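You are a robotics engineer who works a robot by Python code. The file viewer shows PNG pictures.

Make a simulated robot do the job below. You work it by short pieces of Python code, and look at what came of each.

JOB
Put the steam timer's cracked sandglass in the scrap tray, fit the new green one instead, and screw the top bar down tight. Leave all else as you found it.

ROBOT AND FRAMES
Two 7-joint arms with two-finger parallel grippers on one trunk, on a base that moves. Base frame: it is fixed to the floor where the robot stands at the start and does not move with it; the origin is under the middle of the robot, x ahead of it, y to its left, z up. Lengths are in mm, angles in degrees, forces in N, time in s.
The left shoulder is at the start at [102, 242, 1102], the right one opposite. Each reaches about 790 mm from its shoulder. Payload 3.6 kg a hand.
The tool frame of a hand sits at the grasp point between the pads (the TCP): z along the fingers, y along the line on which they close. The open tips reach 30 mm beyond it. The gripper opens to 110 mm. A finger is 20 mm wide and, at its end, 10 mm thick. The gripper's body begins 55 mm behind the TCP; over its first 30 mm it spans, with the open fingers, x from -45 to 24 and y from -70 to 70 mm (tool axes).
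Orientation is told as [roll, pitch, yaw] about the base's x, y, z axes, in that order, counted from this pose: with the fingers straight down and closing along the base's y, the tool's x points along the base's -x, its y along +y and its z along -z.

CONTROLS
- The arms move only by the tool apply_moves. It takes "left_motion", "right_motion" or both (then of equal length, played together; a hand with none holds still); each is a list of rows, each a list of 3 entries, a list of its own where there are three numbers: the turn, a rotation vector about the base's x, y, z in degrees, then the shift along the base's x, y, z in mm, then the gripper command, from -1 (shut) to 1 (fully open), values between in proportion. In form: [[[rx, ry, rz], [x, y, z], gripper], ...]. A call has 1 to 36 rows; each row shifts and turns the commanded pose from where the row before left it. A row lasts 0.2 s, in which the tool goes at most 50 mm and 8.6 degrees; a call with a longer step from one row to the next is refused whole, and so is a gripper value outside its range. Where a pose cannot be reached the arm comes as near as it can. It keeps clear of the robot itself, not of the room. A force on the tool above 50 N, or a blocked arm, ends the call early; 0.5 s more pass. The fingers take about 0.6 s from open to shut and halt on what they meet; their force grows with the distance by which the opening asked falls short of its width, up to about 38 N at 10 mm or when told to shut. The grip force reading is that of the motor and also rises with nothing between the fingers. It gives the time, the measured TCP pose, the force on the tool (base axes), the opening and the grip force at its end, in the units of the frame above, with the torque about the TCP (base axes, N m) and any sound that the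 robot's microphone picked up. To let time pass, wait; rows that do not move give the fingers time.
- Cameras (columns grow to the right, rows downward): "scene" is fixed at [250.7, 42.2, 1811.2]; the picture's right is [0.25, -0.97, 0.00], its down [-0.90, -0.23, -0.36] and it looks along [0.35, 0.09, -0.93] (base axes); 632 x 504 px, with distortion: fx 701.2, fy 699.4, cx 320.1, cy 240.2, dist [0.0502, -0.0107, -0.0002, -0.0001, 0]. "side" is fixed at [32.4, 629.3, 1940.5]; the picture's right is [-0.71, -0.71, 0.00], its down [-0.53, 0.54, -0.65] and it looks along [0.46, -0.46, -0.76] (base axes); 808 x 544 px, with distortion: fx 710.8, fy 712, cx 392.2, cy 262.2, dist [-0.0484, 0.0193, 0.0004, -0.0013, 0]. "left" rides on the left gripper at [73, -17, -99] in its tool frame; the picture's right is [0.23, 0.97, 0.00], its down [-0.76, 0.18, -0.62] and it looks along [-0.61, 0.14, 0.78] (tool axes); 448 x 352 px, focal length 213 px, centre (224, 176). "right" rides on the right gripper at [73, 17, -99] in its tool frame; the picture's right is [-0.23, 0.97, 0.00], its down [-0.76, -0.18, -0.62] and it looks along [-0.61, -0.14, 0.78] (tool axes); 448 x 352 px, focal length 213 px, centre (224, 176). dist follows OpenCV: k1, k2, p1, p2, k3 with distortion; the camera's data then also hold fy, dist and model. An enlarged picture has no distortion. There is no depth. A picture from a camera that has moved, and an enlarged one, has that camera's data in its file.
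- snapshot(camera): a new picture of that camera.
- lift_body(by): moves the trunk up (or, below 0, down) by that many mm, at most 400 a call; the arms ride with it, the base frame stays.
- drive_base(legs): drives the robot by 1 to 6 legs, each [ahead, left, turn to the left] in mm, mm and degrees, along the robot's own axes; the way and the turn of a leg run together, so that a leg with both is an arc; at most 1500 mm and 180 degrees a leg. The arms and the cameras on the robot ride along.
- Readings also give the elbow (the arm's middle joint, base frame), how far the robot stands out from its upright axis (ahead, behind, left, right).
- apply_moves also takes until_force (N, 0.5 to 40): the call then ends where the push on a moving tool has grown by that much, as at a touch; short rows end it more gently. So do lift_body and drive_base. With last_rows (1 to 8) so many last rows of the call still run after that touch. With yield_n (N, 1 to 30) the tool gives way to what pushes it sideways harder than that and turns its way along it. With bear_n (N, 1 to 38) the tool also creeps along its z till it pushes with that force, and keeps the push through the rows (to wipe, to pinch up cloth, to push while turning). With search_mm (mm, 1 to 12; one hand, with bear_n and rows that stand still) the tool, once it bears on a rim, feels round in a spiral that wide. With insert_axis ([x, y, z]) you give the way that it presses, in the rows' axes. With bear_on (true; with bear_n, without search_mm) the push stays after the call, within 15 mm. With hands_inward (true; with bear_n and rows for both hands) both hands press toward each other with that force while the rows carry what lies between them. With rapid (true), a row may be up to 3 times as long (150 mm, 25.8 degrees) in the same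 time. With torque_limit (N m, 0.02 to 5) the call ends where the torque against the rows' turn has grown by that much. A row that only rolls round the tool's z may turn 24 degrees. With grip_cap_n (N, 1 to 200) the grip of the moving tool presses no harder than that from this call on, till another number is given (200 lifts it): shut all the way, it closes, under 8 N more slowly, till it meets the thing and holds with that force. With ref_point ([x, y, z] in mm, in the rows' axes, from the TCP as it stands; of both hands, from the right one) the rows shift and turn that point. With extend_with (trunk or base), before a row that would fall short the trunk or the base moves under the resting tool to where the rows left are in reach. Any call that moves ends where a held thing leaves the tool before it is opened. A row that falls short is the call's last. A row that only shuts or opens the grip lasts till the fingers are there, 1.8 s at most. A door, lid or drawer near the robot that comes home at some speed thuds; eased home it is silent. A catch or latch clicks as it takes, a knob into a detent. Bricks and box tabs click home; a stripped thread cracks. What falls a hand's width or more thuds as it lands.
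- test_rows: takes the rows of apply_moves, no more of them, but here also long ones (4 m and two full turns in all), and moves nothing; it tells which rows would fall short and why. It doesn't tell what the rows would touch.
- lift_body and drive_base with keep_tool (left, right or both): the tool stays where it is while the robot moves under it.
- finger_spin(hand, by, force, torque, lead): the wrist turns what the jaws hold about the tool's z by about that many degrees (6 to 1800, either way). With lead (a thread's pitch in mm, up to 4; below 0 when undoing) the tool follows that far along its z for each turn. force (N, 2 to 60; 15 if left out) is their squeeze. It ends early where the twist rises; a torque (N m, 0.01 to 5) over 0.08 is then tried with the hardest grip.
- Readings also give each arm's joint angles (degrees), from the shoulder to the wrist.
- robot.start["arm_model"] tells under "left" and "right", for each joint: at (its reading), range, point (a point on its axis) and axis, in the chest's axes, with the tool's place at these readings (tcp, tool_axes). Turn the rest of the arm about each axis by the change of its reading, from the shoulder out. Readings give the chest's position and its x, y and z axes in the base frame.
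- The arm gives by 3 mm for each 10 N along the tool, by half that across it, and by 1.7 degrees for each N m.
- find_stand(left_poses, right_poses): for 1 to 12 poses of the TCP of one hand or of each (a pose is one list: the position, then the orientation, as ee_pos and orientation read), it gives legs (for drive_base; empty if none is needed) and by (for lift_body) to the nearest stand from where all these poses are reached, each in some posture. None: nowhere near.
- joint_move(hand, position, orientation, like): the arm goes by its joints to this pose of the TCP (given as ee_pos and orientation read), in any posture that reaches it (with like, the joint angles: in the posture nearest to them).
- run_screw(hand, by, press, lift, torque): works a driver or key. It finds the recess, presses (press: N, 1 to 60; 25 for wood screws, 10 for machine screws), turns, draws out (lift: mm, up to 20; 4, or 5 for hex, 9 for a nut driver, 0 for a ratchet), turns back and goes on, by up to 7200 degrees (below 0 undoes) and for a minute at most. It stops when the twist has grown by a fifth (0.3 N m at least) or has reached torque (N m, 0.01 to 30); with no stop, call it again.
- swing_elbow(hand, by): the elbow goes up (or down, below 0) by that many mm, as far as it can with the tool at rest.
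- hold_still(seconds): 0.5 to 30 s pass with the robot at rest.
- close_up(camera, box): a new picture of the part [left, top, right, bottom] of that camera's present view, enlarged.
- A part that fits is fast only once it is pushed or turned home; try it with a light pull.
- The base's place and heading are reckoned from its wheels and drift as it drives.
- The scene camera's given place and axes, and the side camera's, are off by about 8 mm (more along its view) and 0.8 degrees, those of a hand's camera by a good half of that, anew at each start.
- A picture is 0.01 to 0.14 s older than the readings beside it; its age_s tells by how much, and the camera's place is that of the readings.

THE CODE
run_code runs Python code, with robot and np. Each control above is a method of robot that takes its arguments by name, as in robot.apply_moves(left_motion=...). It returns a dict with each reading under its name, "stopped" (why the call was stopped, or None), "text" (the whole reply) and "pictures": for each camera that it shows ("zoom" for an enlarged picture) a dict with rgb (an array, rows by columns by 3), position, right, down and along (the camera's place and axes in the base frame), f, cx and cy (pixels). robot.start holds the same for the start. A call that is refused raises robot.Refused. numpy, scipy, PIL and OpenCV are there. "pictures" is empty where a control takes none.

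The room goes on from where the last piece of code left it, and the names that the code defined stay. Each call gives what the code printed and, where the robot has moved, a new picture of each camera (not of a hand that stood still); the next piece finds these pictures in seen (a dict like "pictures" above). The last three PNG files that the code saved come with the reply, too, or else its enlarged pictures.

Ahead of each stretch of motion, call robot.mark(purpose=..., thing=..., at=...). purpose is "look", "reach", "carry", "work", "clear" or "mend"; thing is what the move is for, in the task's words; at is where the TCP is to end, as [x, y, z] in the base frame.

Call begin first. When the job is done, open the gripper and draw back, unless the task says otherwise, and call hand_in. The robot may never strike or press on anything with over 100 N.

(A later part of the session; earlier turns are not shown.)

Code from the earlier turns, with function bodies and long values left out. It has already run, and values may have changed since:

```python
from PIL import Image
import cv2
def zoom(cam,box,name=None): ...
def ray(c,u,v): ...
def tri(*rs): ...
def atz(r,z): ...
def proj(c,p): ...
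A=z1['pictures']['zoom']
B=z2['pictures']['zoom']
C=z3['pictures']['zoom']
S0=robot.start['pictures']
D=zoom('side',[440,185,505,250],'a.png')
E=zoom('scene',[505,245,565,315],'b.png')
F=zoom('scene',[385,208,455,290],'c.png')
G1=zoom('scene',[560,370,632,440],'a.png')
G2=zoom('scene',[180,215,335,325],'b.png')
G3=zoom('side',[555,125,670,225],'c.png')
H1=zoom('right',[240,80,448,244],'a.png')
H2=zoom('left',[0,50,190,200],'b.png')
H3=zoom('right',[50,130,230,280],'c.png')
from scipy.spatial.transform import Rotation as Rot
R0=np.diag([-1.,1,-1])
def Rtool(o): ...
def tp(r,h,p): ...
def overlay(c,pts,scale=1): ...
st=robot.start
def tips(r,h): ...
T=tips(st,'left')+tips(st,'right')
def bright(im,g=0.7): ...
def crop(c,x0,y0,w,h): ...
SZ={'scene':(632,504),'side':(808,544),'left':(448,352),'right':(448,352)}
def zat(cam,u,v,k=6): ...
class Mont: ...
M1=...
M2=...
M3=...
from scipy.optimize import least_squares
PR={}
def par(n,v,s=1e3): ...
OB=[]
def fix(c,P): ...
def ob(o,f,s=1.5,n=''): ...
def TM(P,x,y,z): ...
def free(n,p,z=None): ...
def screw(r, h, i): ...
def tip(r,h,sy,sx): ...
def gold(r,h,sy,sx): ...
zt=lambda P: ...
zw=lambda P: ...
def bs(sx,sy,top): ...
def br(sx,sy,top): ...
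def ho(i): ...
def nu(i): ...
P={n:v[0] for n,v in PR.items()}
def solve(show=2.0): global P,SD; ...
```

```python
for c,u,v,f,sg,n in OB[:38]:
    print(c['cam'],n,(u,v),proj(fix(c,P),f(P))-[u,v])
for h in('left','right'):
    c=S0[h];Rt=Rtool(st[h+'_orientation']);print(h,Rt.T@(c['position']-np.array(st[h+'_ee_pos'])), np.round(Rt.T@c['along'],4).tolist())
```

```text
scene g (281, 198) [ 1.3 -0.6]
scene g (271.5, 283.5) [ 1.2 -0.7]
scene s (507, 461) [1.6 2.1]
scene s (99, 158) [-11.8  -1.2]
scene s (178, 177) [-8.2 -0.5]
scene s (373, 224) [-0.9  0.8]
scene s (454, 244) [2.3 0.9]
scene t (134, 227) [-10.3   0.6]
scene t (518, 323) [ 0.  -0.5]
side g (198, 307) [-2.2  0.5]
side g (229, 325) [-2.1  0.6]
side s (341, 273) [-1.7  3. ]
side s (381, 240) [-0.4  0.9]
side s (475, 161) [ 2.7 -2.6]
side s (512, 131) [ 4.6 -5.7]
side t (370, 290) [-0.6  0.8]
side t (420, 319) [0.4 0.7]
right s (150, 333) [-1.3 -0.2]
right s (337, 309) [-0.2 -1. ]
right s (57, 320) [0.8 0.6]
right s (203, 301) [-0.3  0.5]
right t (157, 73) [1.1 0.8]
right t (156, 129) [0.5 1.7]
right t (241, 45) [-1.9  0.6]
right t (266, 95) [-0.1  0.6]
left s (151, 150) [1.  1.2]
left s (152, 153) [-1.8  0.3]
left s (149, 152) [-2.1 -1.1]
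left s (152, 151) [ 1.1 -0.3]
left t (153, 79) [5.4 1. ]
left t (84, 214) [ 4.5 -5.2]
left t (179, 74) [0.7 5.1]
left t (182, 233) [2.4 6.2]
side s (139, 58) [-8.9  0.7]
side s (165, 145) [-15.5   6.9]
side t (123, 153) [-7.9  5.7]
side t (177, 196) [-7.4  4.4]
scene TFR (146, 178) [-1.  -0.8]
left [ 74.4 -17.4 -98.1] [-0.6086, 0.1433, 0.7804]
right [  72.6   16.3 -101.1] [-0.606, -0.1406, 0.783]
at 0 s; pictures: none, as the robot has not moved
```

```python
for c in SZ: par(c+'f',0,0.5)
_fix=fix
def fix(c,P):
    d=_fix(c,P);k=1+P.get(c['cam']+'f',0)/100
    d['f']=c['f']*k
    if 'fy' in c: d['fy']=c['fy']*k
    return d
import time
def solve(show=2.0,loss='linear'):
    global P,SD
    N=list(PR);x0=np.array([P.get(n,PR[n][0]) for n in N],float);m=np.array([PR[n][0] for n in N]);s=np.array([PR[n][1] for n in N])
    def res(x):
        Q=dict(zip(N,x));r=[];cache={}
        for c,u,v,f,sg,n in OB:
            if id(c) not in cache: cache[id(c)]=fix(c,Q)
            r+=list((proj(cache[id(c)],f(Q))-[u,v])/sg)
        return np.r_[r,[g(Q) for g in EX],(x-m)/s]
    x=x0.copy()
    for it in range(5):
        r=res(x);J=np.array([(res(x+1e-3*e)-r)/1e-3 for e in np.eye(len(x))]).T
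        w=np.ones(len(r))
        if it>0: w[:2*len(OB)]=(1+(r[:2*len(OB)]/2)**2)**-0.25
        dx=np.linalg.lstsq(J*w[:,None],-r*w,rcond=None)[0];x+=dx
        if it>0 and np.abs(dx).max()<0.03:break
    P=dict(zip(N,x));SD=dict(zip(N,np.sqrt(np.diag(np.linalg.inv(J.T@J)))))
    r=res(x)[:2*len(OB)].reshape(-1,2);print('rms',np.sqrt((r**2).mean()),it)
    for q,b in zip(r,OB):
        if np.abs(q).max()>show: print('  ',b[0]['cam'],b[5],q*b[4])
EX=[]
def pp(*ns): print(', '.join(f'{n}={P[n]:.2f}±{SD[n]:.2f}' for n in (ns or P)))
t=time.time();solve();print(time.time()-t)
pp();print(nu(1)(P),nu(-1)(P))
```

```text
rms 0.4918464300832049 2
0.44193482398986816
scenet0=-0.73±0.93, scener0=0.69±0.09, scenet1=-2.03±1.23, scener1=-0.46±0.07, scenet2=-3.45±2.07, scener2=-0.07±0.04, sidet0=-3.78±1.66, sider0=-0.22±0.10, sidet1=5.84±2.01, sider1=-0.07±0.09, sidet2=2.51±4.59, sider2=0.14±0.04, leftt0=3.99±0.14, leftr0=-0.12±0.11, leftt1=0.47±0.65, leftr1=-0.17±0.07, leftt2=1.95±0.93, leftr2=-0.56±0.06, rightt0=-2.07±0.17, rightr0=-0.19±0.10, rightt1=-2.27±0.64, rightr1=-0.09±0.09, rightt2=2.61±0.93, rightr2=-0.11±0.06, zt=850.30±1.47, tx=597.00±0.61, ty=-54.21±0.33, tyaw=-6.39±0.06, bl=99.88±0.16, bw=39.56±0.17, bh=22.03±0.38, rl=94.89±0.16, rw=19.89±0.13, rz=1002.10±1.20, rt=9.65±0.43, hp=42.94±0.16, npi=78.07±0.23, nh=15.92±0.61, sx=23.33±0.27, sy1=25.13±0.10, sy2=45.80±0.17, sz=-64.25±1.03, gy=16.46±0.42, gx=5.54±0.16, gz=-49.64±1.13, di=0.73±0.26, tw=9.60±0.17, tz=29.67±0.93, TFRx=425.82±0.67, TFRy=-233.54±0.64, TBRx=952.49±1.66, TBRy=-251.96±1.02, TFLx=451.41±0.69, TFLy=482.72±0.88, TBLx=977.60±1.64, TBLy=464.88±1.22, wh=1.74±0.95, WRx=718.72±1.08, WRy=17.79±0.50, WLx=733.03±1.06, WLy=437.18±0.86, bdx=-0.04±0.28, bdy=0.02±0.17, NGx=716.82±1.60, NGy=-198.34±1.04, NGz=993.10±2.73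, NBx=719.47±1.51, NBy=-132.52±0.83, NBz=992.60±2.57, HFRx=690.57±0.96, HFRy=-223.92±0.65, hh=22.54±0.93, scenef=0.05±0.24, sidef=-0.25±0.39, leftf=0.21±0.31, rightf=0.01±0.30
[ 605.7   23.4 1018. ] [ 588.3 -131.8 1018. ]
at 0 s; pictures: none, as the robot has not moved
```

```python
def W(c,u,v,z): return atz(ray(fix(c,P),u,v),z)
print('nut top dia',np.linalg.norm(W(F,211,108,1018)-W(F,323,111,1018)),'knurl',np.linalg.norm(W(F,195,125,1010)-W(F,330,127,1010)))
print('cap dia',np.linalg.norm(W(B,468,170,986)-W(B,556,177,986)))
print('hole dia',np.linalg.norm(W(F,388,196,1002)-W(F,455,197,1002)),'peg top',np.linalg.norm(W(F,399,204,999)-W(F,438,204,999)))
print('peg Y',tri(ray(fix(E,P),95,137),ray(fix(D,P),281,270)))
print('cap top new',tri(ray(fix(B,P),512,174),ray(fix(C,P),401.5,56.5)))
for n,a,b in [('BL',(132,147),(192,405)),('FL',(82,270),(261,494)),('FR',(163,294),None),('BR',None,(254,361))]:
    if a and b: print(n,tri(ray(fix(S0['scene'],P),*a),ray(fix(S0['side'],P),*b)))
    elif a: print(n,W(S0['scene'],*a,882))
    else: print(n,W(S0['side'],*b,882))
last=st
GR={'left':1.0,'right':1.0}
def g_of(mm): return float(np.clip(mm/55-1,-1,1))
from scipy.spatial.transform import Slerp
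def pose(h,r=None):
    r=r or last;return np.array(r[h+'_ee_pos'],float),Rot.from_euler('xyz',r[h+'_orientation'],degrees=True)
def E_(o): return o if isinstance(o,Rot) else Rot.from_euler('xyz',o,degrees=True)
def curve(pts,rad):
    pts=[np.array(p,float) for p in pts];out=[pts[0]]
    for i in range(1,len(pts)-1):
        a,b,c=pts[i-1:i+2];la,lc=np.linalg.norm(a-b),np.linalg.norm(c-b)
        r=rad[i-1] if hasattr(rad,'__len__') else rad
        p=b+(a-b)*min(r/la,1 if i==1 else .5);q=b+(c-b)*min(r/lc,1 if i==len(pts)-2 else .5)
        out+=[(1-t)**2*p+2*t*(1-t)*b+t*t*q for t in np.linspace(0,1,12)]
    out.append(pts[-1]);out=np.array(out)
    s=np.r_[0,np.cumsum(np.linalg.norm(np.diff(out,axis=0),axis=1)+1e-9)]
    return out,s
def ease(n,a=0.25):
    t=(np.arange(n)+.5)/n;v=np.minimum(1,np.minimum(t,1-t)/a+0.1);return np.r_[0,np.cumsum(v)/v.sum()]
def plan(h,pts,ori=None,grip=None,n=None,v=35,rad=30,rspan=(0,1),gspan=(0,0.8),start=None):
    p0,r0=start or pose(h);r1=r0 if ori is None else E_(ori)
    c,s=curve([p0]+list(pts),rad);rv=(r1*r0.inv()).as_rotvec(degrees=True)
    g0=GR[h];g1=g0 if grip is None else grip
    def mk(n):
        u=ease(n);X=np.array([np.interp(u*s[-1],s,c[:,k]) for k in range(3)]).T
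        w=np.clip((u-rspan[0])/(rspan[1]-rspan[0]),0,1);gg=g0+(g1-g0)*np.clip((u-gspan[0])/(gspan[1]-gspan[0]),0,1)
        return [[(rv*(w[i+1]-w[i])).tolist(),(X[i+1]-X[i]).tolist(),float(gg[i+1])] for i in range(n)]
    if n: return mk(n)
    for n in range(2,200):
        R=mk(n)
        if max(np.linalg.norm(r[0]) for r in R)<=8.3 and max(np.linalg.norm(r[1]) for r in R)<=v: return R
def show(r,hs=('left','right')):
    print('t',r['clock'],'stopped',r['stopped'],{k:r[k] for k in r if 'sound' in k or 'heard' in k})
    for h in hs: print(' ',h,r[h+'_ee_pos'],r[h+'_orientation'],'F',r[h+'_contact_force'],'T',r[h+'_torque'],'open',r[h+'_opening'],'gf',r[h+'_grasp_force'],'\n    q',r[h+'_joint angles'],'elb',r[h+'_elbow'])
def go(left=None,right=None,**k):
    global last
    a={}
    if left: a['left_motion']=left
    if right: a['right_motion']=right
    r=robot.apply_moves(**a,**k)
    if left: GR['left']=left[-1][2]
    if right: GR['right']=right[-1][2]
    last={**last,**r};print(r['text']);return r
Z=[0,0,0]
rows=plan('right',[[588.3,-131.8,1100],[588.3,-131.8,1060]],[0,0,-96.4],g_of(44),rspan=(0,.85))
print(len(rows),robot.test_rows(right_motion=rows)['text'])
print(robot.find_stand(right_poses=[[717,-198,1001,0,0,-6.4]])['text'])
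print(robot.find_stand(right_poses=[[712,-198,1000,0,-15,-6.4]])['text'])
print(robot.find_stand(right_poses=[[708,-198,998,0,-25,-6.4],[490,-60,882,0,0,-96.4],[490,-190,882,0,0,-96.4],[597,-54,1060,0,0,-96.4]],left_poses=[[606,23,1060,0,0,0],[578,-52,995,0,-60,-6.4],[620,400,888,0,30,0],[590,140,882,0,0,0]])['text'])
```

```text
nut top dia 22.45612261244435 knurl 27.30587276461734
cap dia 24.673971027016208
hole dia 13.586071707675387 peg top 7.938574970427028
peg Y (array([592.3, -97. , 997.9]), [0.06996548667312674, 0.06996548667318869])
cap top new (array([ 715.9, -198. ,  988.1]), [0.21174949763673379, 0.21174949763657105])
BL (array([687.8, 454.9, 883.8]), [0.625977175214978, 0.625977175214784])
FL (array([492.3, 465.5, 861. ]), [1.2681937125968281, 1.2681937125970992])
FR [480.1 334.1 882. ]
BR [683.2 327.  882. ]
18 every row is in reach
legs: [[150.0, 0.0, 0.0]]
by: 0.0
legs: [[75.0, 0.0, 0.0]]
by: -100.0
legs: [[150.0, 75.0, 0.0]]
by: 0.0
at 0 s; pictures: scene, side
```

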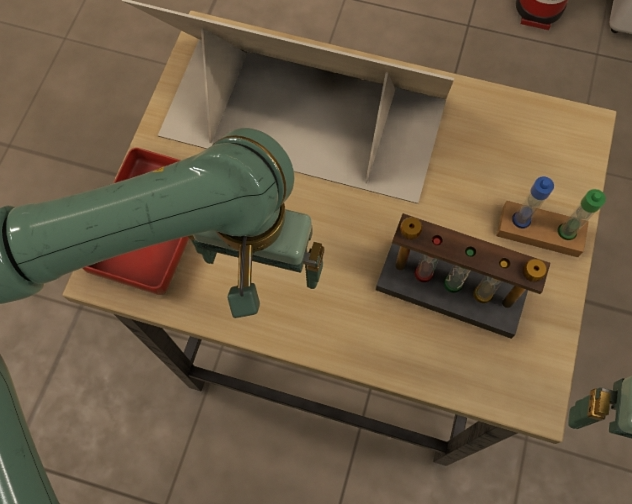

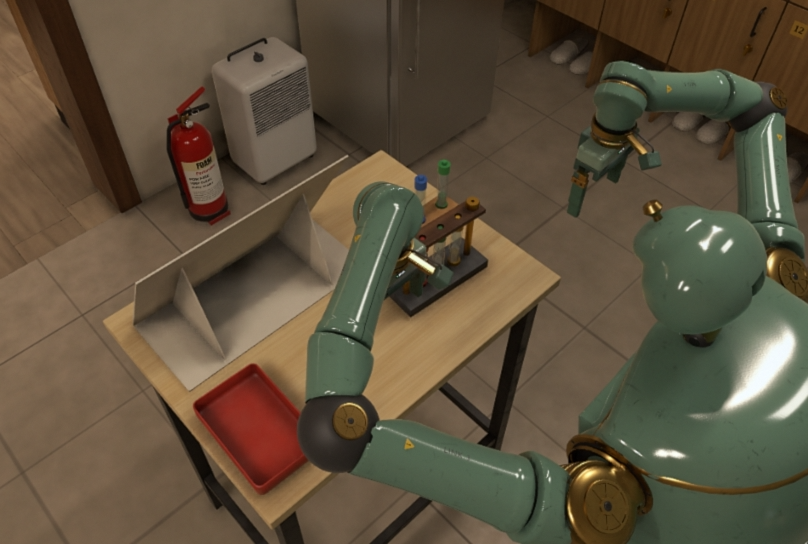

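```python
def tst(h,ps):
    p,r=pose(h);rows=[]
    for q in ps:
        r1=E_(q[3:]);rows.append([(r1*r.inv()).as_rotvec(degrees=True).tolist(),(np.array(q[:3])-p).tolist(),0]);p,r=np.array(q[:3],float),r1
    print(h,ps,'\n   ',robot.test_rows(**{h+'_motion':rows})['text'])
tst('right',[[717,-198,1050,0,0,-6.4],[717,-198,1001,0,0,-6.4]])
tst('right',[[712,-198,1050,0,-15,-6.4],[712,-198,1001,0,-15,-6.4]])
tst('right',[[708,-198,1050,0,-25,-6.4],[708,-198,1001,0,-25,-6.4],[588,-54,1020,0,-25,-6.4]])
tst('right',[[705,-198,1050,0,-35,-6.4],[705,-198,1001,0,-35,-6.4],[585,-54,1020,0,-35,-6.4]])
tst('right',[[597,-54,1060,0,0,-96.4],[490,-60,1060,0,0,-96.4],[490,-60,882,0,0,-96.4],[490,-190,882,0,0,-96.4]])
tst('left',[[606,23,1070,0,0,0],[606,23,1034,0,0,0],[590,140,1034,0,0,0],[590,140,882,0,0,0]])
tst('left',[[578,-52,995,0,-60,-6.4],[540,-52,1030,0,-60,-6.4],[620,400,950,0,30,0],[620,400,888,0,30,0]])
AM=st['arm_model']
def fk(h,q,r=None,full=False):
    r=r or last;m=AM[h];Rm=np.eye(3);t=np.zeros(3);pts=[]
    for i in range(7):
        p=np.array(m['point'][i]);pts.append(Rm@p+t)
        Ri=Rot.from_rotvec(np.array(m['axis'][i])*np.radians(q[i]-m['at'][i])).as_matrix()
        t=t+Rm@(p-Ri@p);Rm=Rm@Ri
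    Cm=np.array(r['chest axes']).T;c=np.array(r['chest position'])
    out=c+Cm@(Rm@m['tcp']+t),Cm@Rm@np.array(m['tool_axes']).T
    return (*out,[c+Cm@p for p in pts]) if full else out
def ik(h,p,o,q0=None,r=None):
    q0=np.array(last[h+'_joint angles'] if q0 is None else q0,float);Rt=E_(o).as_matrix()@R0;lo,hi=np.array(AM[h]['range']).T
    def f(q):
        a,b=fk(h,q,r);return np.r_[a-p,3*Rot.from_matrix(b@Rt.T).as_rotvec(degrees=True),0.02*(q-q0)]
    s=least_squares(f,np.clip(q0,lo+.1,hi-.1),bounds=(lo,hi));return s.x,np.linalg.norm(s.fun[:6])
print(fk('left',st['left_joint angles'],full=True))
```

```text
right [[717, -198, 1050, 0, 0, -6.4], [717, -198, 1001, 0, 0, -6.4]] 
    right hand would fall short: row 1, 2 (row 1: joint 7 at its end (1 is at the shoulder); short by 139.0 mm and 3.0 degrees; the last pose is in reach with the trunk moved by -150.0 mm; with extend_with the robot looks for a place from which the rows are in reach)
right [[712, -198, 1050, 0, -15, -6.4], [712, -198, 1001, 0, -15, -6.4]] 
    right hand would fall short: row 1 (row 1: joint 7 at its end (1 is at the shoulder); short by 20.0 mm and 1.0 degrees; another posture of the arm reaches the last pose; with extend_with the robot looks for a place from which the rows are in reach)
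right [[708, -198, 1050, 0, -25, -6.4], [708, -198, 1001, 0, -25, -6.4], [588, -54, 1020, 0, -25, -6.4]] 
    every row is in reach
right [[705, -198, 1050, 0, -35, -6.4], [705, -198, 1001, 0, -35, -6.4], [585, -54, 1020, 0, -35, -6.4]] 
    every row is in reach
right [[597, -54, 1060, 0, 0, -96.4], [490, -60, 1060, 0, 0, -96.4], [490, -60, 882, 0, 0, -96.4], [490, -190, 882, 0, 0, -96.4]] 
    every row is in reach
left [[606, 23, 1070, 0, 0, 0], [606, 23, 1034, 0, 0, 0], [590, 140, 1034, 0, 0, 0], [590, 140, 882, 0, 0, 0]] 
    every row is in reach
left [[578, -52, 995, 0, -60, -6.4], [540, -52, 1030, 0, -60, -6.4], [620, 400, 950, 0, 30, 0], [620, 400, 888, 0, 30, 0]] 
    left hand would fall short: row 3, 4 (row 3: the arm is stretched; short by 31.0 mm and 6.0 degrees; the last pose is in reach with the trunk moved by -100.0 mm; with extend_with the robot looks for a place from which the rows are in reach)
(array([ 494. ,  178.4, 1087.2]), array([[-1.,  0.,  0.],
       [ 0.,  1.,  0.],
       [-0.,  0., -1.]]), [array([ 101.6,  172.8, 1101.3]), array([ 101.6,  240.8, 1101.3]), array([ 166.3,  299.3, 1135.1]), array([ 334.7,  413.3, 1220.3]), array([ 401. ,  347.8, 1246.3]), array([ 493.9,  178.3, 1277.2]), array([ 493.9,  178.3, 1222.2])])
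at 0 s; pictures: scene, side
```

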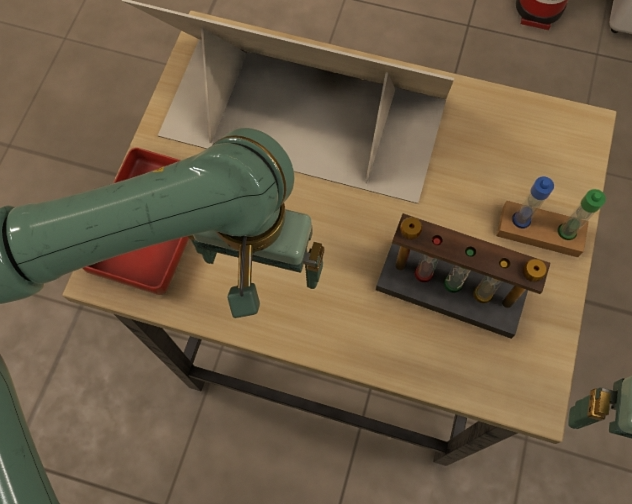

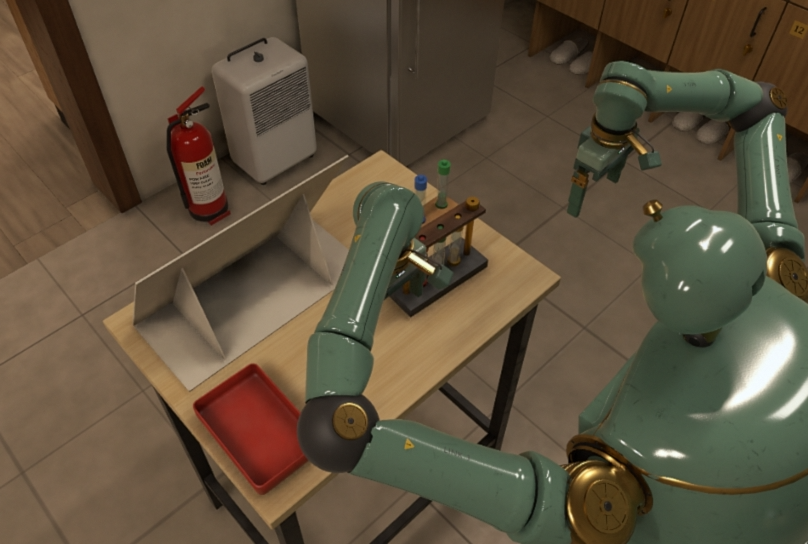

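```python
robot.mark(purpose='reach',thing='right thumb nut of the top bar',at=[588.3,-131.8,1035])
r=robot.drive_base(legs=[[90,0,0]]);last={**last,**r};print(r['text'])
r_drive=dict(last);S1={c:dict(robot.snapshot(camera=c)['pictures'][c],cam=c) for c in SZ}
def Zp(cam,p,k=6,S=None):
    c=(S or {}).get(cam) or dict(robot.snapshot(camera=cam)['pictures'][cam],cam=cam)
    return (cam,*proj(fix(c,P),p))
if not r['stopped']:
    M4=Mont([Zp('left',bs(-1,1,1)(P)),Zp('left',bs(-1,-1,1)(P)),Zp('left',[P['TFLx'],P['TFLy'],850]),Zp('left',[P['WRx'],P['WRy'],850]),
             Zp('right',bs(-1,1,1)(P)),Zp('right',bs(-1,-1,1)(P)),Zp('right',[P['TFRx'],P['TFRy'],850]),Zp('right',[P['HFRx'],P['HFRy'],860]),
             Zp('scene',screw(last,'left',-1)(P)),Zp('scene',gold(last,'right',1,1)(P)),Zp('side',screw(last,'right',2)(P)),Zp('left',[P['WLx'],P['WLy'],850])],'a.png')
    rows=plan('right',[[588.3,-131.8,1100],[588.3,-131.8,1060]],[0,0,-96.4],g_of(44),rspan=(0,.9))
    go(right=rows)
```

```text
clock: 1.9
left_ee_pos: [584.3, 178.9, 1087.8]
left_orientation: [-0.1, 0.2, 0.0]
left_contact_force: [-0.6, -0.7, -1.0]
left_torque: [0.02, -0.01, 0.0]
left_opening: 109.9
left_grasp_force: 0.2
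left_joint angles: [130.8, 38.7, -94.6, 99.0, 156.0, -123.0, 104.0]
left_elbow: [425.8, 414.0, 1221.5]
right_ee_pos: [500.3, -238.1, 1110.3]
right_orientation: [0.0, 0.0, 0.0]
right_contact_force: [-0.5, 0.7, -0.5]
right_torque: [-0.01, -0.01, -0.02]
right_opening: 110.2
right_grasp_force: 0.0
right_joint angles: [135.0, 54.4, -88.8, 116.3, -109.8, 133.2, -163.0]
right_elbow: [365.8, -476.3, 1210.8]
trunk travel left (down, up): [-219.0, 544.0]
robot x, y, heading: [88.2, 1.8, 0.0]
stands out: [550.0, 297.0, 480.0, 542.0]
chest position: [172.2, -0.5, 1106.7]
chest axes: [[0.9734, -0.0008, -0.2292], [0.0008, 1.0, 0.0], [0.2292, -0.0002, 0.9734]]
clock: 6.2
left_ee_pos: [584.8, 179.0, 1087.4]
left_orientation: [-0.1, 0.2, 0.0]
left_contact_force: [0.5, 0.0, -0.1]
left_torque: [0.0, -0.04, 0.03]
left_opening: 109.9
left_grasp_force: 0.0
left_joint angles: [131.3, 38.7, -94.7, 99.0, 156.4, -123.2, 104.1]
left_elbow: [427.3, 412.3, 1219.0]
right_ee_pos: [588.5, -132.2, 1059.6]
right_orientation: [0.1, 0.1, -96.2]
right_contact_force: [0.1, -0.6, -0.4]
right_torque: [0.02, -0.01, -0.04]
right_opening: 43.9
right_grasp_force: 0.1
right_joint angles: [116.7, 31.6, -80.0, 98.4, -124.7, 132.4, -62.7]
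right_elbow: [466.4, -380.5, 1167.6]
right joints allow a turn about the tool's z of: [250.0, -110.0]
trunk travel left (down, up): [-219.0, 544.0]
robot x, y, heading: [88.0, 1.8, 0.0]
stands out: [557.0, 297.0, 480.0, 448.0]
chest position: [173.5, 0.2, 1103.3]
chest axes: [[0.9727, -0.0008, -0.2322], [0.0008, 1.0, 0.0], [0.2322, -0.0002, 0.9727]]
at 6 s; pictures: scene, right, left, side, a.png
```

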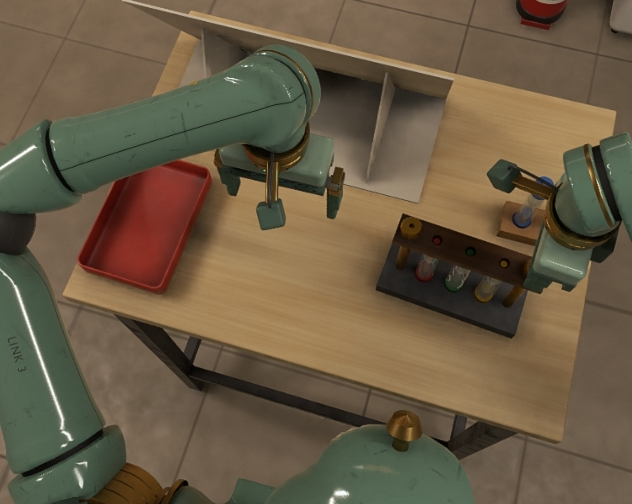

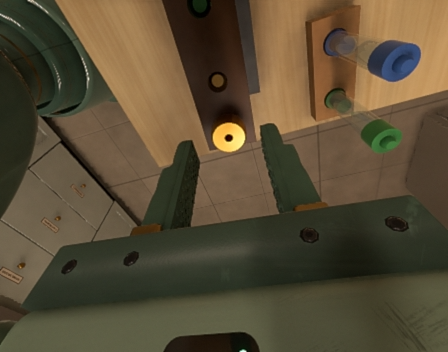

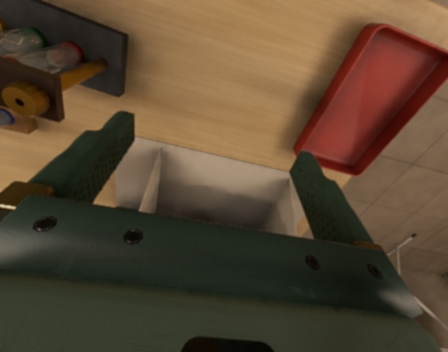

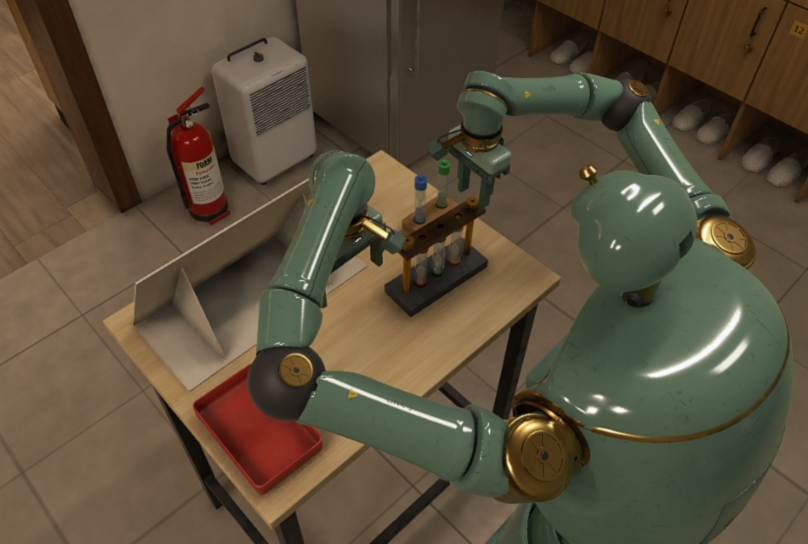

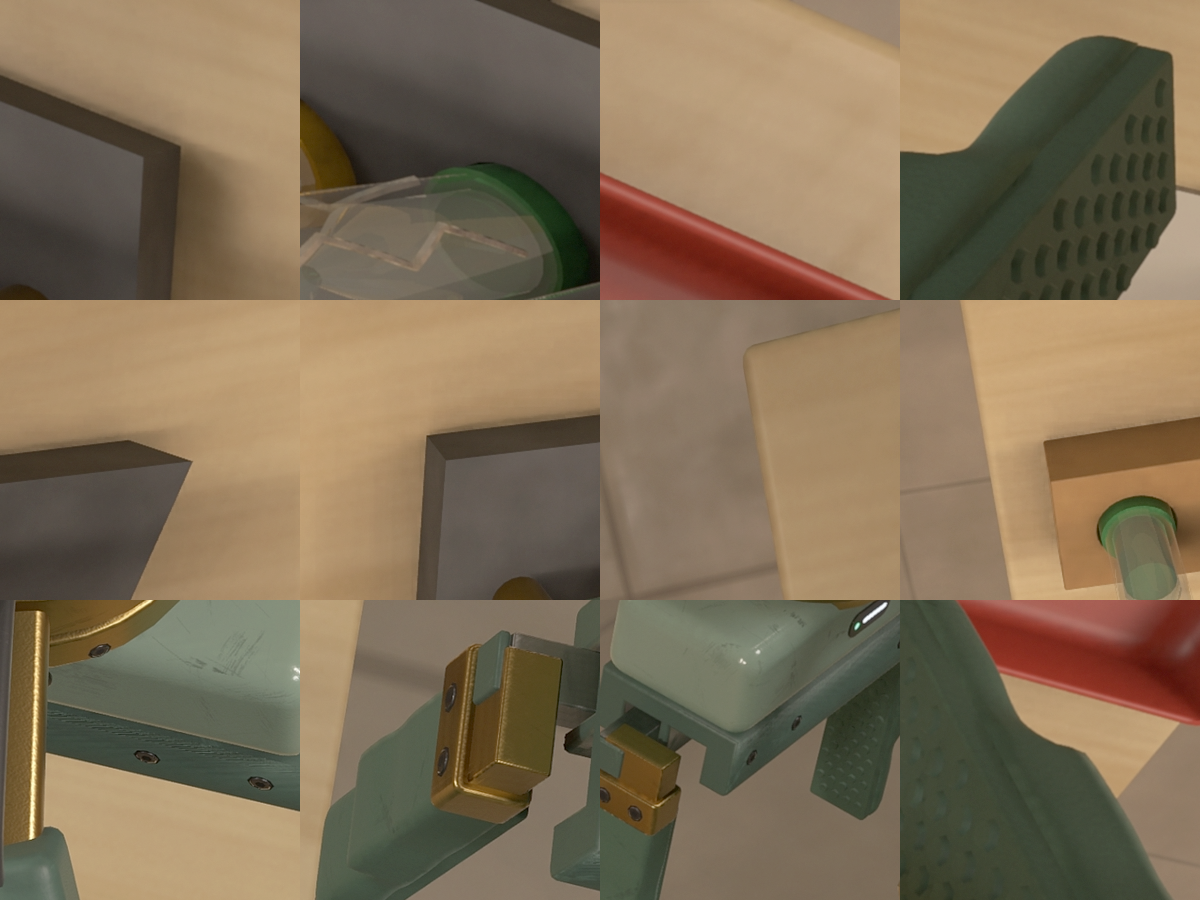

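```python
r2=dict(last)
NG=lambda P:np.array([P['NGx'],P['NGy'],P['NGz']]);NB=lambda P:np.array([P['NBx'],P['NBy'],P['NBz']])
M5=Mont([Zp('right',nu(-1)(P)),Zp('right',ho(-1)(P)),Zp('right',ho(0)(P)),Zp('right',NG(P)),
         Zp('right',NB(P)),Zp('right',bs(1,-1,1)(P)),Zp('left',nu(1)(P)),Zp('left',br(1,1,1)(P)),
         Zp('left',br(-1,1,1)(P)),Zp('left',bs(1,1,1)(P)),Zp('side',nu(1)(P)),Zp('side',bs(1,1,1)(P))],'a.png')
J1=zoom('side',[425,125,535,225],'b.png');J1['cam']='side'
J2=zoom('scene',[505,210,615,310],'c.png');J2['cam']='scene'
```

```text
at 6 s; pictures: a.png, b.png, c.png
```

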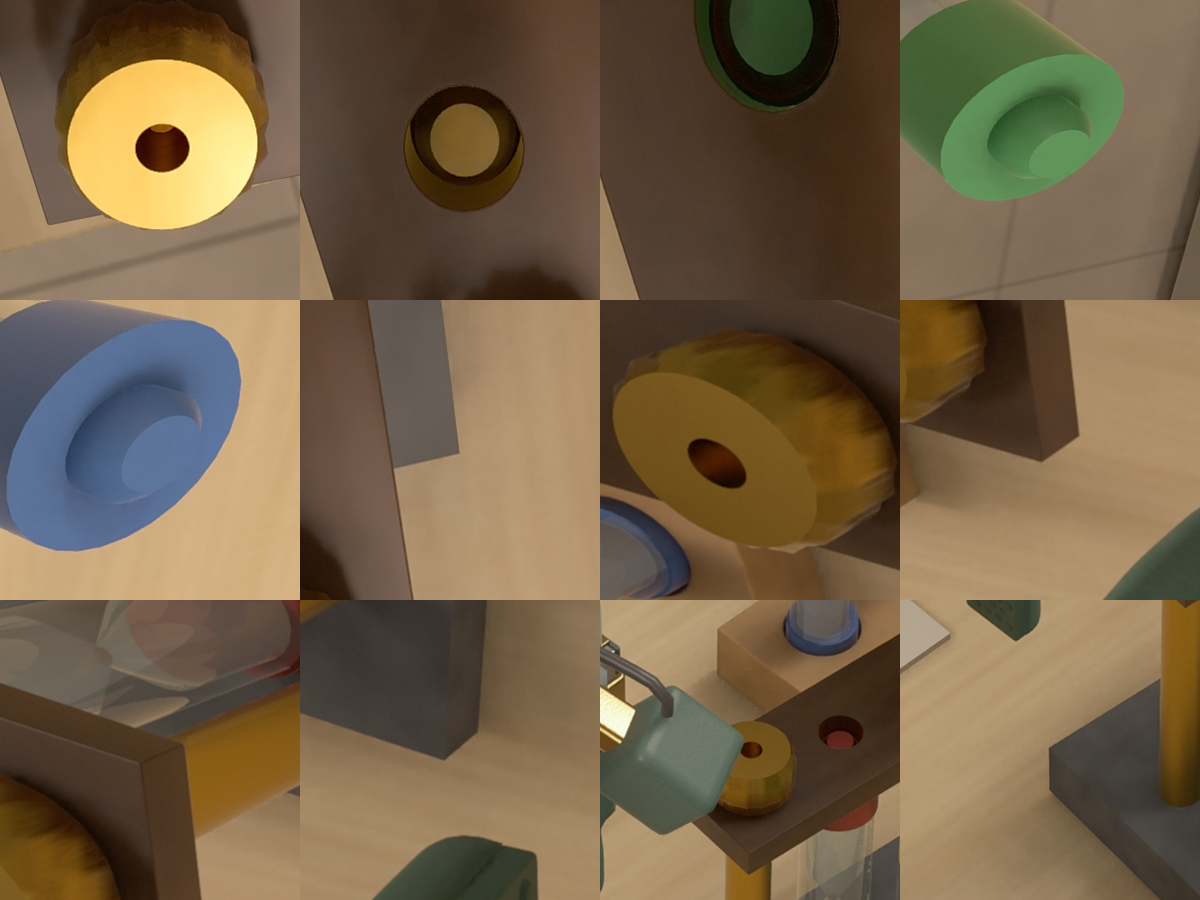

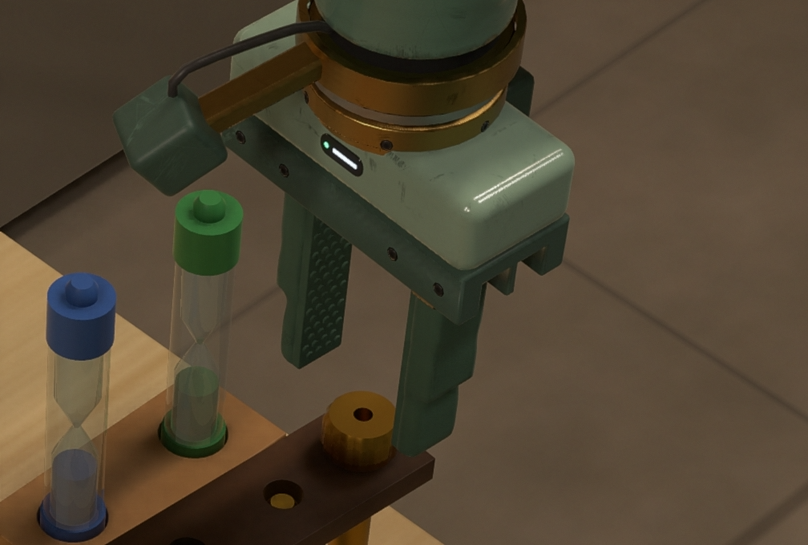

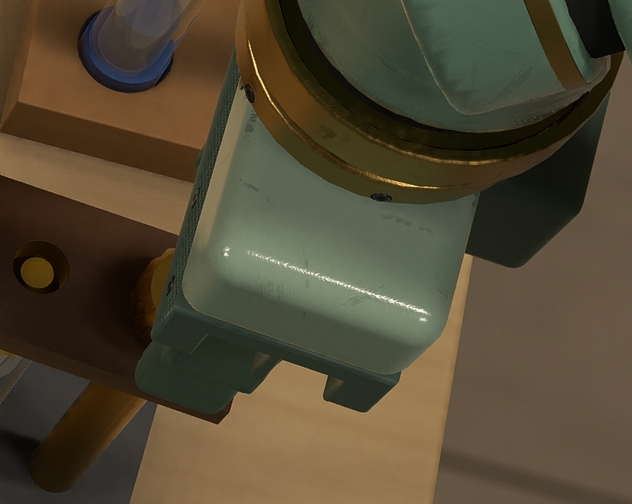

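```python
RD={}
def reg(r,name,hs=('left','right'),s=0.3):
    r['rd']=name;RD[name]=r
    for h in hs:
        for i in range(3): par(f'_{name}{h}t{i}',0,s);par(f'_{name}{h}r{i}',0,0.07)
def corr(P,name,h):
    r=RD[name];c=np.array(r[h+'_ee_pos'])
    t=np.array([P.get(f'_{name}{h}t{i}',0) for i in range(3)]);w=np.radians([P.get(f'_{name}{h}r{i}',0) for i in range(3)])
    if name=='st':
        a=np.radians(P.get('oth',0));t=t+[P.get('ox',0)-a*c[1],P.get('oy',0)+a*c[0],0];w=w+[0,0,a]
    Rm=np.eye(3)+np.array([[0,-w[2],w[1]],[w[2],0,-w[0]],[-w[1],w[0],0]])
    return Rm,c+t-Rm@c
def tpc(P,r,h,p):
    Rm,t=corr(P,r['rd'],h);return Rm@tp(r,h,p)+t
_fix2=fix
def fix(c,P):
    d=_fix2(c,P)
    if c['cam'] in('left','right') and 'rd' in c:
        Rm,t=corr(P,c['rd'],c['cam']);d['position']=Rm@d['position']+t
        for k in('right','down','along'): d[k]=Rm@d[k]
    return d
st=dict(st);reg(st,'st');reg(r_drive,'dr',s=0.6);reg(r2,'r2');par('ox',0,2);par('oy',0,2);par('oth',0,0.2)
for i,(c,u,v,f,sg,n) in enumerate(OB):
    if c['cam'] in('left','right'): c['rd']='st'
    if n in('g','s','t'):
        h='left' if f(P)[1]>0 else 'right'
        def g(P,f=f,h=h):
            Rm,t=corr(P,'st',h);return Rm@f(P)+t
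        OB[i]=(c,u,v,g,sg,n+'0')
def screw(r,h,i): return lambda P:tpc(P,r,h,[P['sx'],np.sign(i)*P['sy%d'%abs(i)],P['sz']])
def tip(r,h,sy,sx): return lambda P:tpc(P,r,h,[sx*P['tw'],sy*(r[h+'_opening']/2+P['di']),P['tz']])
def gold(r,h,sy,sx): return lambda P:tpc(P,r,h,[sx*P['gx'],sy*(r[h+'_opening']/2+P['gy']),P['gz']])
def tag(M,n):
    for c in M.t: c['rd']=n
tag(M4,'dr');tag(M5,'r2')
for p,f in [((143,156),bs(-1,1,1)),((180,147),bs(-1,1,0)),((192,461),bs(-1,1,1)),((129,440),bs(-1,1,0)),((445,459),bs(-1,-1,1)),((427,436),bs(-1,-1,0)),((1045,441),free('HFR',0,lambda P:P['zt'])),((147,757.5),screw(r_drive,'left',-1)),((260,783),screw(r_drive,'left',-2)),((451,696),gold(r_drive,'right',1,-1)),((444,762),gold(r_drive,'right',1,1)),((752,758),screw(r_drive,'right',2)),((796,722),screw(r_drive,'right',1)),((636,814),gold(r_drive,'right',1,1))]: ob(M4(*p),f,1.5,'M4%s'%(p,))
par('pz',998)
pegY=free('pY',(592,-97),lambda P:P['pz']);pegG=free('pG',(597,-54),lambda P:P['pz']);pegR=free('pR',(602,-11),lambda P:P['pz'])
for p,f in [((162,148),nu(-1)),((48,224),br(-1,-1,1)),((464,149),ho(-1)),((465,140),pegY),((771,23),pegG),((1060,154),NG),((1161,453),NB),((459,453),bs(1,-1,1)),((717,463),nu(1)),((1042,461),br(1,1,1)),((1079,435),br(1,1,0)),((140,764),br(-1,1,1)),((184,744),br(-1,1,0)),((444,759),bs(1,1,1)),((478,731),bs(1,1,0)),((751,749),nu(1)),((841,731),ho(1)),((840,740),pegR),((1049,749),bs(1,1,1)),((749,873),br(-1,1,0))]: ob(M5(*p),f,1.5,'M5%s'%(p,))
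for p,f in [((240,136),screw(r2,'right',2)),((284,171),screw(r2,'right',1)),((392.5,254.5),screw(r2,'right',-1)),((438.5,289.5),screw(r2,'right',-2)),((300,368),tip(r2,'right',1,1)),((341,344),tip(r2,'right',1,-1)),((363,414.5),nu(-1)),((210,199),NG),((82,283),NB)]: ob((J1,*p),f,1.5,'J1%s'%(p,))
ob((E,95,137),pegY);ob((D,281,268),pegY);ob((F,418.5,204),pegR);ob((D,134,357),pegG);ob((A,332.5,221.5),pegG)
t=time.time();solve();print(time.time()-t)
pp(*[n for n in P if n[0]!='_']);print(nu(1)(P),nu(-1)(P),ho(0)(P))
print([round(P[f'_r2rightt{i}'],2) for i in range(3)])
```

```text
rms 16.814360123969774 4
   right base(1, -1, 0) [-1.1  3.3]
   scene NB [ 7.1 25.1]
   side NB [-56.8  89. ]
   right M5(48, 224) [-0.5  3.1]
   left M5(1161, 453) [-337.9  129.6]
   side J1(82, 283) [-103.   160.5]
2.330592632293701
scenet0=0.49±0.98, scener0=0.73±0.06, scenet1=-2.87±0.94, scener1=-0.44±0.07, scenet2=-1.88±2.09, scener2=-0.06±0.07, sidet0=-2.97±1.45, sider0=-0.19±0.08, sidet1=4.56±1.67, sider1=-0.12±0.07, sidet2=3.08±4.54, sider2=0.16±0.06, leftt0=3.94±0.14, leftr0=-0.24±0.08, leftt1=0.23±0.62, leftr1=-0.15±0.07, leftt2=2.66±0.86, leftr2=-0.59±0.06, rightt0=-2.13±0.15, rightr0=-0.29±0.08, rightt1=-2.40±0.62, rightr1=-0.03±0.07, rightt2=3.20±0.87, rightr2=-0.14±0.06, zt=851.70±1.19, tx=598.66±0.27, ty=-55.28±0.29, tyaw=-6.45±0.07, bl=99.78±0.14, bw=39.70±0.12, bh=21.62±0.30, rl=94.70±0.12, rw=19.87±0.09, rz=1002.52±1.05, rt=9.53±0.23, hp=42.76±0.13, npi=77.68±0.14, nh=16.04±0.28, sx=23.27±0.20, sy1=25.09±0.09, sy2=45.72±0.13, sz=-63.97±0.99, gy=16.27±0.34, gx=5.61±0.12, gz=-49.24±1.06, di=0.76±0.22, tw=9.55±0.15, tz=29.67±0.93, TFRx=427.42±0.59, TFRy=-234.12±0.61, TBRx=953.48±1.08, TBRy=-252.71±1.01, TFLx=453.15±0.86, TFLy=481.16±0.86, TBLx=978.72±1.32, TBLy=463.24±1.15, wh=1.45±0.91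, WRx=720.19±0.74, WRy=16.53±0.52, WLx=734.49±0.94, WLy=435.61±0.79, bdx=-0.06±0.14, bdy=0.04±0.13, NGx=717.96±0.69, NGy=-199.19±0.79, NGz=993.98±1.44, NBx=809.82±1.04, NBy=-173.88±0.91, NBz=821.64±1.85, HFRx=691.93±0.54, HFRy=-224.70±0.51, hh=22.36±0.87, scenef=-0.03±0.23, sidef=-0.13±0.38, leftf=-0.34±0.25, rightf=-0.26±0.26, ox=1.66±0.37, oy=-0.47±0.75, oth=-0.07±0.07, pz=998.98±1.07, pYx=593.80±0.29, pYy=-97.73±0.31, pGx=598.51±0.29, pGy=-55.43±0.29, pRx=603.28±0.40, pRy=-12.43±0.37
[ 607.4   21.9 1018.6] [ 589.9 -132.5 1018.6] [ 598.6  -55.2 1002.5]
[np.float64(0.14), np.float64(-0.22), np.float64(0.11)]
at 6 s; pictures: none, as the robot has not moved
```

```python
OB[:]=[o for o in OB if o[5]!='M5(1161, 453)'];ob(M5(161,453),NB,1.5,'NB');P.update(NBx=720,NBy=-133,NBz=994)
solve();pp('zt','tx','ty','tyaw','rz','nh','npi','hp','tz','NGx','NGy','NGz','NBx','NBy','NBz','pz');print(nu(1)(P),nu(-1)(P),ho(0)(P))
nR=nu(-1)(P)
if np.linalg.norm(nR[:2]-[589.9,-132.5])<1:
    go(right=plan('right',[[nR[0],nR[1],1035.3]],[0,0,-96.4],g_of(40),v=10))
    r3=dict(last);reg(r3,'r3',['right'])
    K1=zoom('right',[160,110,288,210],'a.png');K1.update(cam='right',rd='r3')
    K2=zoom('side',[430,160,520,230],'b.png');K2['cam']='side'
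```

```text
rms 0.575605410046474 2
   right base(1, -1, 0) [-1.1  3. ]
zt=851.40±1.19, tx=598.55±0.27, ty=-54.99±0.29, tyaw=-6.40±0.08, rz=1002.41±1.05, nh=16.12±0.28, npi=77.80±0.14, hp=42.85±0.13, tz=29.70±0.93, NGx=717.82±0.68, NGy=-198.79±0.78, NGz=994.40±1.43, NBx=720.18±0.87, NBy=-133.01±0.67, NBz=993.75±1.62, pz=998.93±1.07
[ 607.2   22.3 1018.5] [ 589.9 -132.3 1018.5] [ 598.5  -55.  1002.4]
clock: 7.1
left_ee_pos: [584.8, 179.0, 1087.4]
left_orientation: [-0.1, 0.2, 0.0]
left_contact_force: [-0.1, 0.1, 0.4]
left_torque: [0.02, 0.01, 0.01]
left_opening: 109.9
left_grasp_force: 0.0
left_joint angles: [131.3, 38.7, -94.7, 99.0, 156.4, -123.2, 104.1]
left_elbow: [427.3, 412.3, 1219.0]
right_ee_pos: [590.6, -131.2, 1035.6]
right_orientation: [0.1, -0.1, -96.8]
right_contact_force: [-0.5, 0.4, 0.3]
right_torque: [0.01, 0.0, -0.01]
right_opening: 40.9
right_grasp_force: 0.0
right_joint angles: [113.6, 32.2, -80.2, 100.0, -125.7, 129.9, -60.3]
right_elbow: [466.7, -384.1, 1154.4]
right joints allow a turn about the tool's z of: [250.0, -120.0]
trunk travel left (down, up): [-219.0, 544.0]
robot x, y, heading: [88.0, 1.8, 0.0]
stands out: [559.0, 297.0, 480.0, 450.0]
chest position: [173.6, 0.2, 1103.3]
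chest axes: [[0.9726, -0.0008, -0.2323], [0.0008, 1.0, 0.0], [0.2323, -0.0002, 0.9726]]
at 7 s; pictures: scene, right, side, a.png, b.png
```

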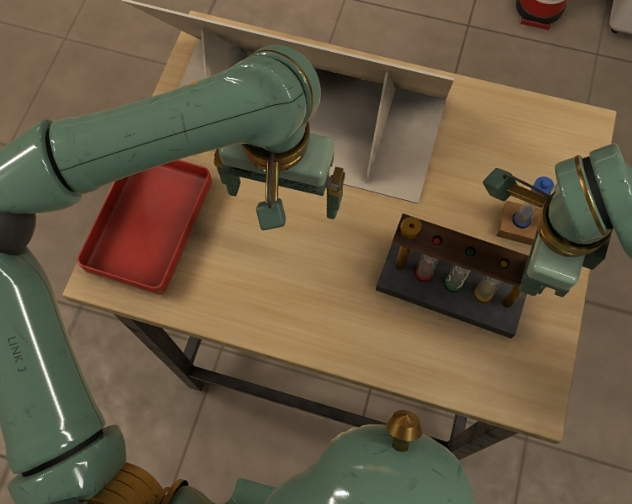

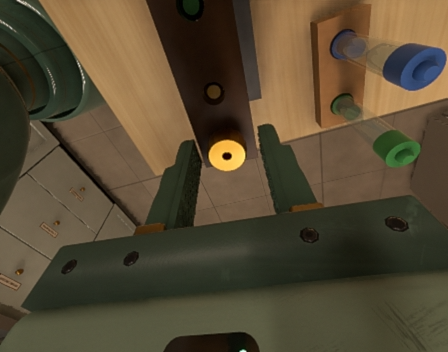

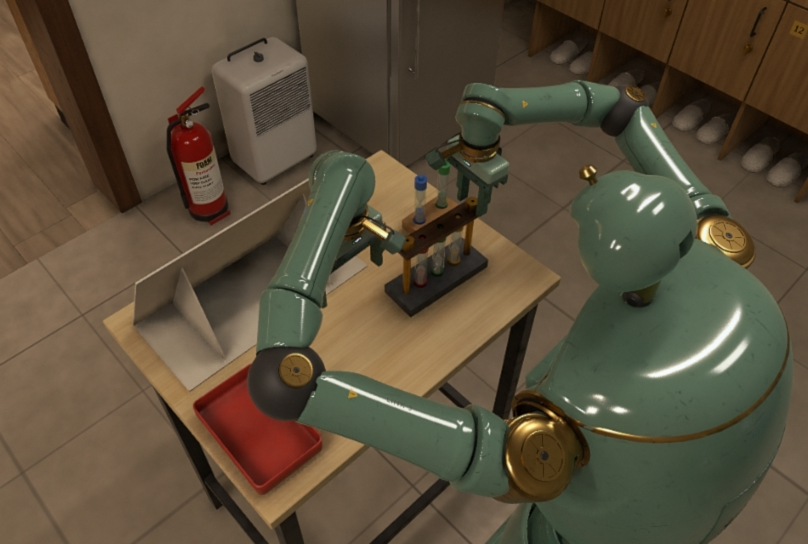

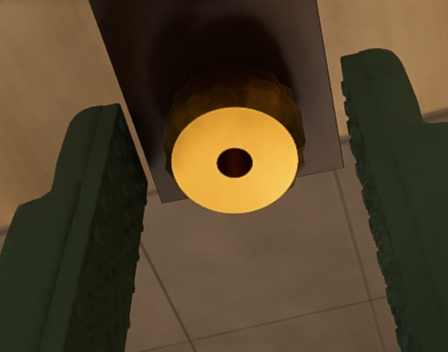

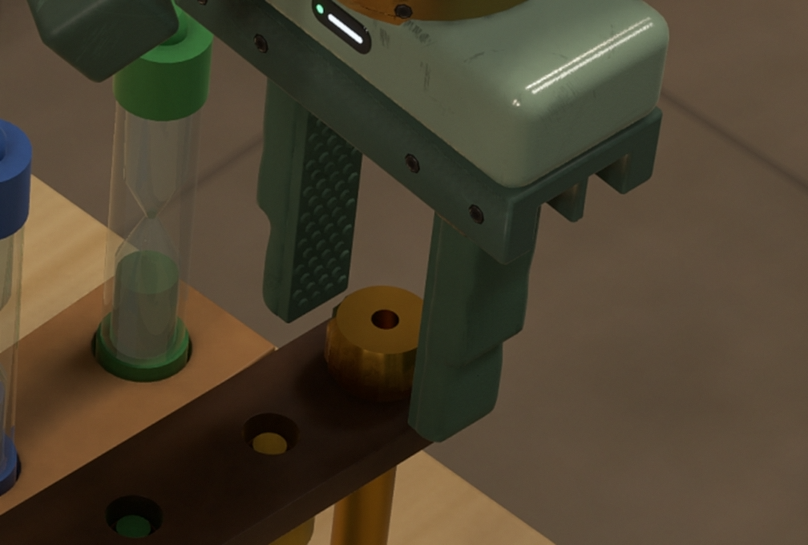

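```python
for c,p,f in [(K1,(234.5,162.5),nu(-1)),(K1,(162,203),br(-1,-1,1)),(K1,(343,167),br(1,-1,1)),(K2,(261,43),screw(r3,'right',1)),(K2,(412,162),screw(r3,'right',-1)),(K2,(476,214),screw(r3,'right',-2)),(K2,(385,319),nu(-1)),(K2,(289,323),tip(r3,'right',1,1))]:
    print(proj(fix(c,P),f(P))-p);ob((c,*p),f,1.2,'K%s'%(p,))
def camtool(c,r):
    h=c['cam'];Rt=Rtool(r[h+'_orientation']);return np.round(Rt.T@(c['position']-np.array(r[h+'_ee_pos'])),2).tolist(),np.round(Rt.T@c['along'],4).tolist()
print(camtool(S0['right'],st),camtool(M4.t[4],r_drive),camtool(M5.t[0],r2),camtool(K1,r3),sep='\n')
solve();print(nu(-1)(P),P['rz'])
for n in('dr','r2','r3'): print(n,[round(float(P[f'_{n}right{k}{i}']),2) for k in 'tr' for i in range(3)])
print('tool axis at nut',tpc(P,r3,'right',[0,0,24]))
```

```text
[-4.5  9. ]
[-4.   7.3]
[-3.2  8.4]
[-4.5  4.2]
[-4.3  4.2]
[-4.4  2.6]
[-1.1  0.1]
[-4.3  3.3]
([72.6, 16.3, -101.1], [-0.606, -0.1406, 0.783])
([72.8, 16.2, -100.4], [-0.607, -0.142, 0.7819])
([74.1, 16.79, -99.14], [-0.6095, -0.1407, 0.7803])
([73.22, 17.71, -99.7], [-0.6064, -0.14, 0.7827])
rms 0.5862150969294071 2
   side J1(392.5, 254.5) [ 1.4 -3.1]
   side J1(438.5, 289.5) [ 1.3 -3.1]
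[ 590.3 -132.3 1017.8] 1001.634174352981
dr [-0.11, 0.2, -0.77, 0.01, 0.06, 0.01]
r2 [0.5, 0.12, -0.23, -0.05, -0.02, 0.02]
r3 [-0.45, -0.42, 0.66, -0.01, 0.02, -0.02]
tool axis at nut [ 590.2 -131.7 1012.3]
at 7 s; pictures: none, as the robot has not moved
```

```python
MOUNT={}
for h in('left','right'):
    cs={c['rd']:c for c,*_ in OB if c['cam']==h}
    ts=[];Rs=[]
    for n,c in cs.items():
        r=RD[n];Rt=Rtool(r[h+'_orientation']);ts.append(Rt.T@(c['position']-np.array(r[h+'_ee_pos'])));Rs.append(Rt.T@np.array([c['right'],c['down'],c['along']]).T)
        print(h,n,c['position'],r[h+'_ee_pos'],ts[-1])
    MOUNT[h]=(np.mean(ts,0),Rot.from_matrix(Rs).mean().as_matrix())
def rigid(c):
    if c.get('rigid'): return
    h=c['cam'];r=RD[c['rd']];Rt=Rtool(r[h+'_orientation'])
    c['position']=np.array(r[h+'_ee_pos'])+Rt@MOUNT[h][0];c['right'],c['down'],c['along']=(Rt@MOUNT[h][1]).T;c['rigid']=True
_fix3=fix
def fix(c,P):
    if c['cam'] in('left','right') and 'rd' in c: rigid(c)
    return _fix3(c,P)
def reg(r,name,hs=('left','right'),s=0.6):
    r['rd']=name;RD[name]=r
    for h in hs:
        for i in range(3): par(f'_{name}{h}t{i}',0,s);par(f'_{name}{h}r{i}',0,0.12)
for n in list(PR):
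    if n[0]=='_': PR[n]=(0,0.6 if n[-2]=='t' else 0.12)
for p,a in [((119,104),(-1,1)),((341,57),(1,1))]: ob((K1,*p),tip(r3,'right',*a),2,'K1tip')
t=time.time();solve();print(time.time()-t);print(nu(-1)(P),nu(1)(P));pp(*[n for n in P if n[0]!='_'])
for n in('st','dr','r2','r3'): print(n,[round(float(P[f'_{n}right{k}{i}']),2) for k in 'tr' for i in range(3)],tpc(P,RD[n],'right',Z))
print('tool axis at nut',tpc(P,r3,'right',[0,0,24]))
```

```text
left st [ 420.7  162.9 1185.5] [494.8, 180.1, 1087.1] [ 74.4 -17.4 -98.1]
left dr [ 510.6  161.5 1186.6] [584.3, 178.9, 1087.8] [ 74.  -17.6 -98.5]
left r2 [ 511.1  161.6 1186.2] [584.8, 179.0, 1087.4] [ 74.  -17.6 -98.5]
right st [ 337.7 -221.  1209.6] [410.3, -237.3, 1108.5] [  72.6   16.3 -101.1]
right dr [ 427.5 -221.9 1210.7] [500.3, -238.1, 1110.3] [  72.8   16.2 -100.4]
right r2 [ 613.   -60.5 1158.9] [588.5, -132.2, 1059.6] [ 74.1  16.8 -99.1]
right r3 [ 616.7  -60.4 1135.2] [590.6, -131.2, 1035.6] [ 73.2  17.7 -99.7]
rms 0.4358073621056757 2
   right base(1, -1, 0) [-0.9  3.6]
1.728088617324829
[ 589.4 -132.1 1018.9] [ 606.6   22.8 1018.9]
scenet0=0.84±1.02, scener0=0.65±0.06, scenet1=-3.35±0.97, scener1=-0.52±0.07, scenet2=-2.30±2.28, scener2=-0.16±0.08, sidet0=-3.90±1.60, sider0=-0.17±0.08, sidet1=5.90±1.74, sider1=-0.08±0.07, sidet2=2.97±4.73, sider2=0.02±0.07, leftt0=4.04±0.16, leftr0=-0.15±0.10, leftt1=-0.05±0.62, leftr1=-0.07±0.09, leftt2=2.29±0.86, leftr2=-0.66±0.07, rightt0=-2.44±0.16, rightr0=-0.06±0.09, rightt1=-1.21±0.62, rightr1=-0.05±0.08, rightt2=2.27±0.86, rightr2=-0.23±0.07, zt=851.52±1.20, tx=597.99±0.33, ty=-54.65±0.34, tyaw=-6.31±0.08, bl=99.88±0.17, bw=39.68±0.13, bh=21.70±0.30, rl=94.84±0.15, rw=19.81±0.08, rz=1002.78±1.05, rt=9.66±0.23, hp=42.95±0.14, npi=77.95±0.15, nh=16.09±0.26, sx=23.32±0.20, sy1=25.18±0.08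, sy2=45.89±0.13, sz=-64.09±0.99, gy=16.18±0.34, gx=5.61±0.12, gz=-48.77±1.06, di=0.80±0.19, tw=9.54±0.14, tz=29.70±0.93, TFRx=427.00±0.64, TFRy=-234.06±0.66, TBRx=953.21±1.18, TBRy=-251.52±1.06, TFLx=451.45±0.97, TFLy=481.74±1.02, TBLx=976.75±1.42, TBLy=464.77±1.30, wh=1.65±0.92, WRx=719.30±0.78, WRy=17.51±0.56, WLx=732.62±1.04, WLy=436.72±0.94, bdx=-0.03±0.12, bdy=0.04±0.13, NGx=717.55±0.75, NGy=-198.21±0.82, NGz=994.67±1.46, NBx=720.04±0.91, NBy=-132.50±0.70, NBz=994.12±1.63, HFRx=691.54±0.61, HFRy=-224.05±0.57, hh=22.36±0.88, scenef=-0.09±0.24, sidef=-0.22±0.38, leftf=-0.17±0.27, rightf=-0.06±0.27, ox=1.22±0.55, oy=-0.66±0.93, oth=0.00±0.09, pz=999.25±1.08, pYx=593.26±0.35, pYy=-97.29±0.36, pGx=597.86±0.36, pGy=-54.73±0.35, pRx=602.60±0.45, pRy=-11.75±0.42
st [0.37, -0.03, 0.87, 0.01, 0.01, -0.03] [ 411.9 -238.  1109.4]
dr [0.07, 0.07, -0.48, -0.02, 0.0, -0.03] [ 500.4 -238.  1109.8]
r2 [0.29, 0.56, -0.37, -0.07, -0.02, -0.04] [ 588.8 -131.6 1059.2]
r3 [-0.17, -0.76, 0.3, 0.08, -0.01, -0.01] [ 590.4 -132.  1035.9]
tool axis at nut [ 590.5 -132.  1011.9]
at 7 s; pictures: none, as the robot has not moved
```

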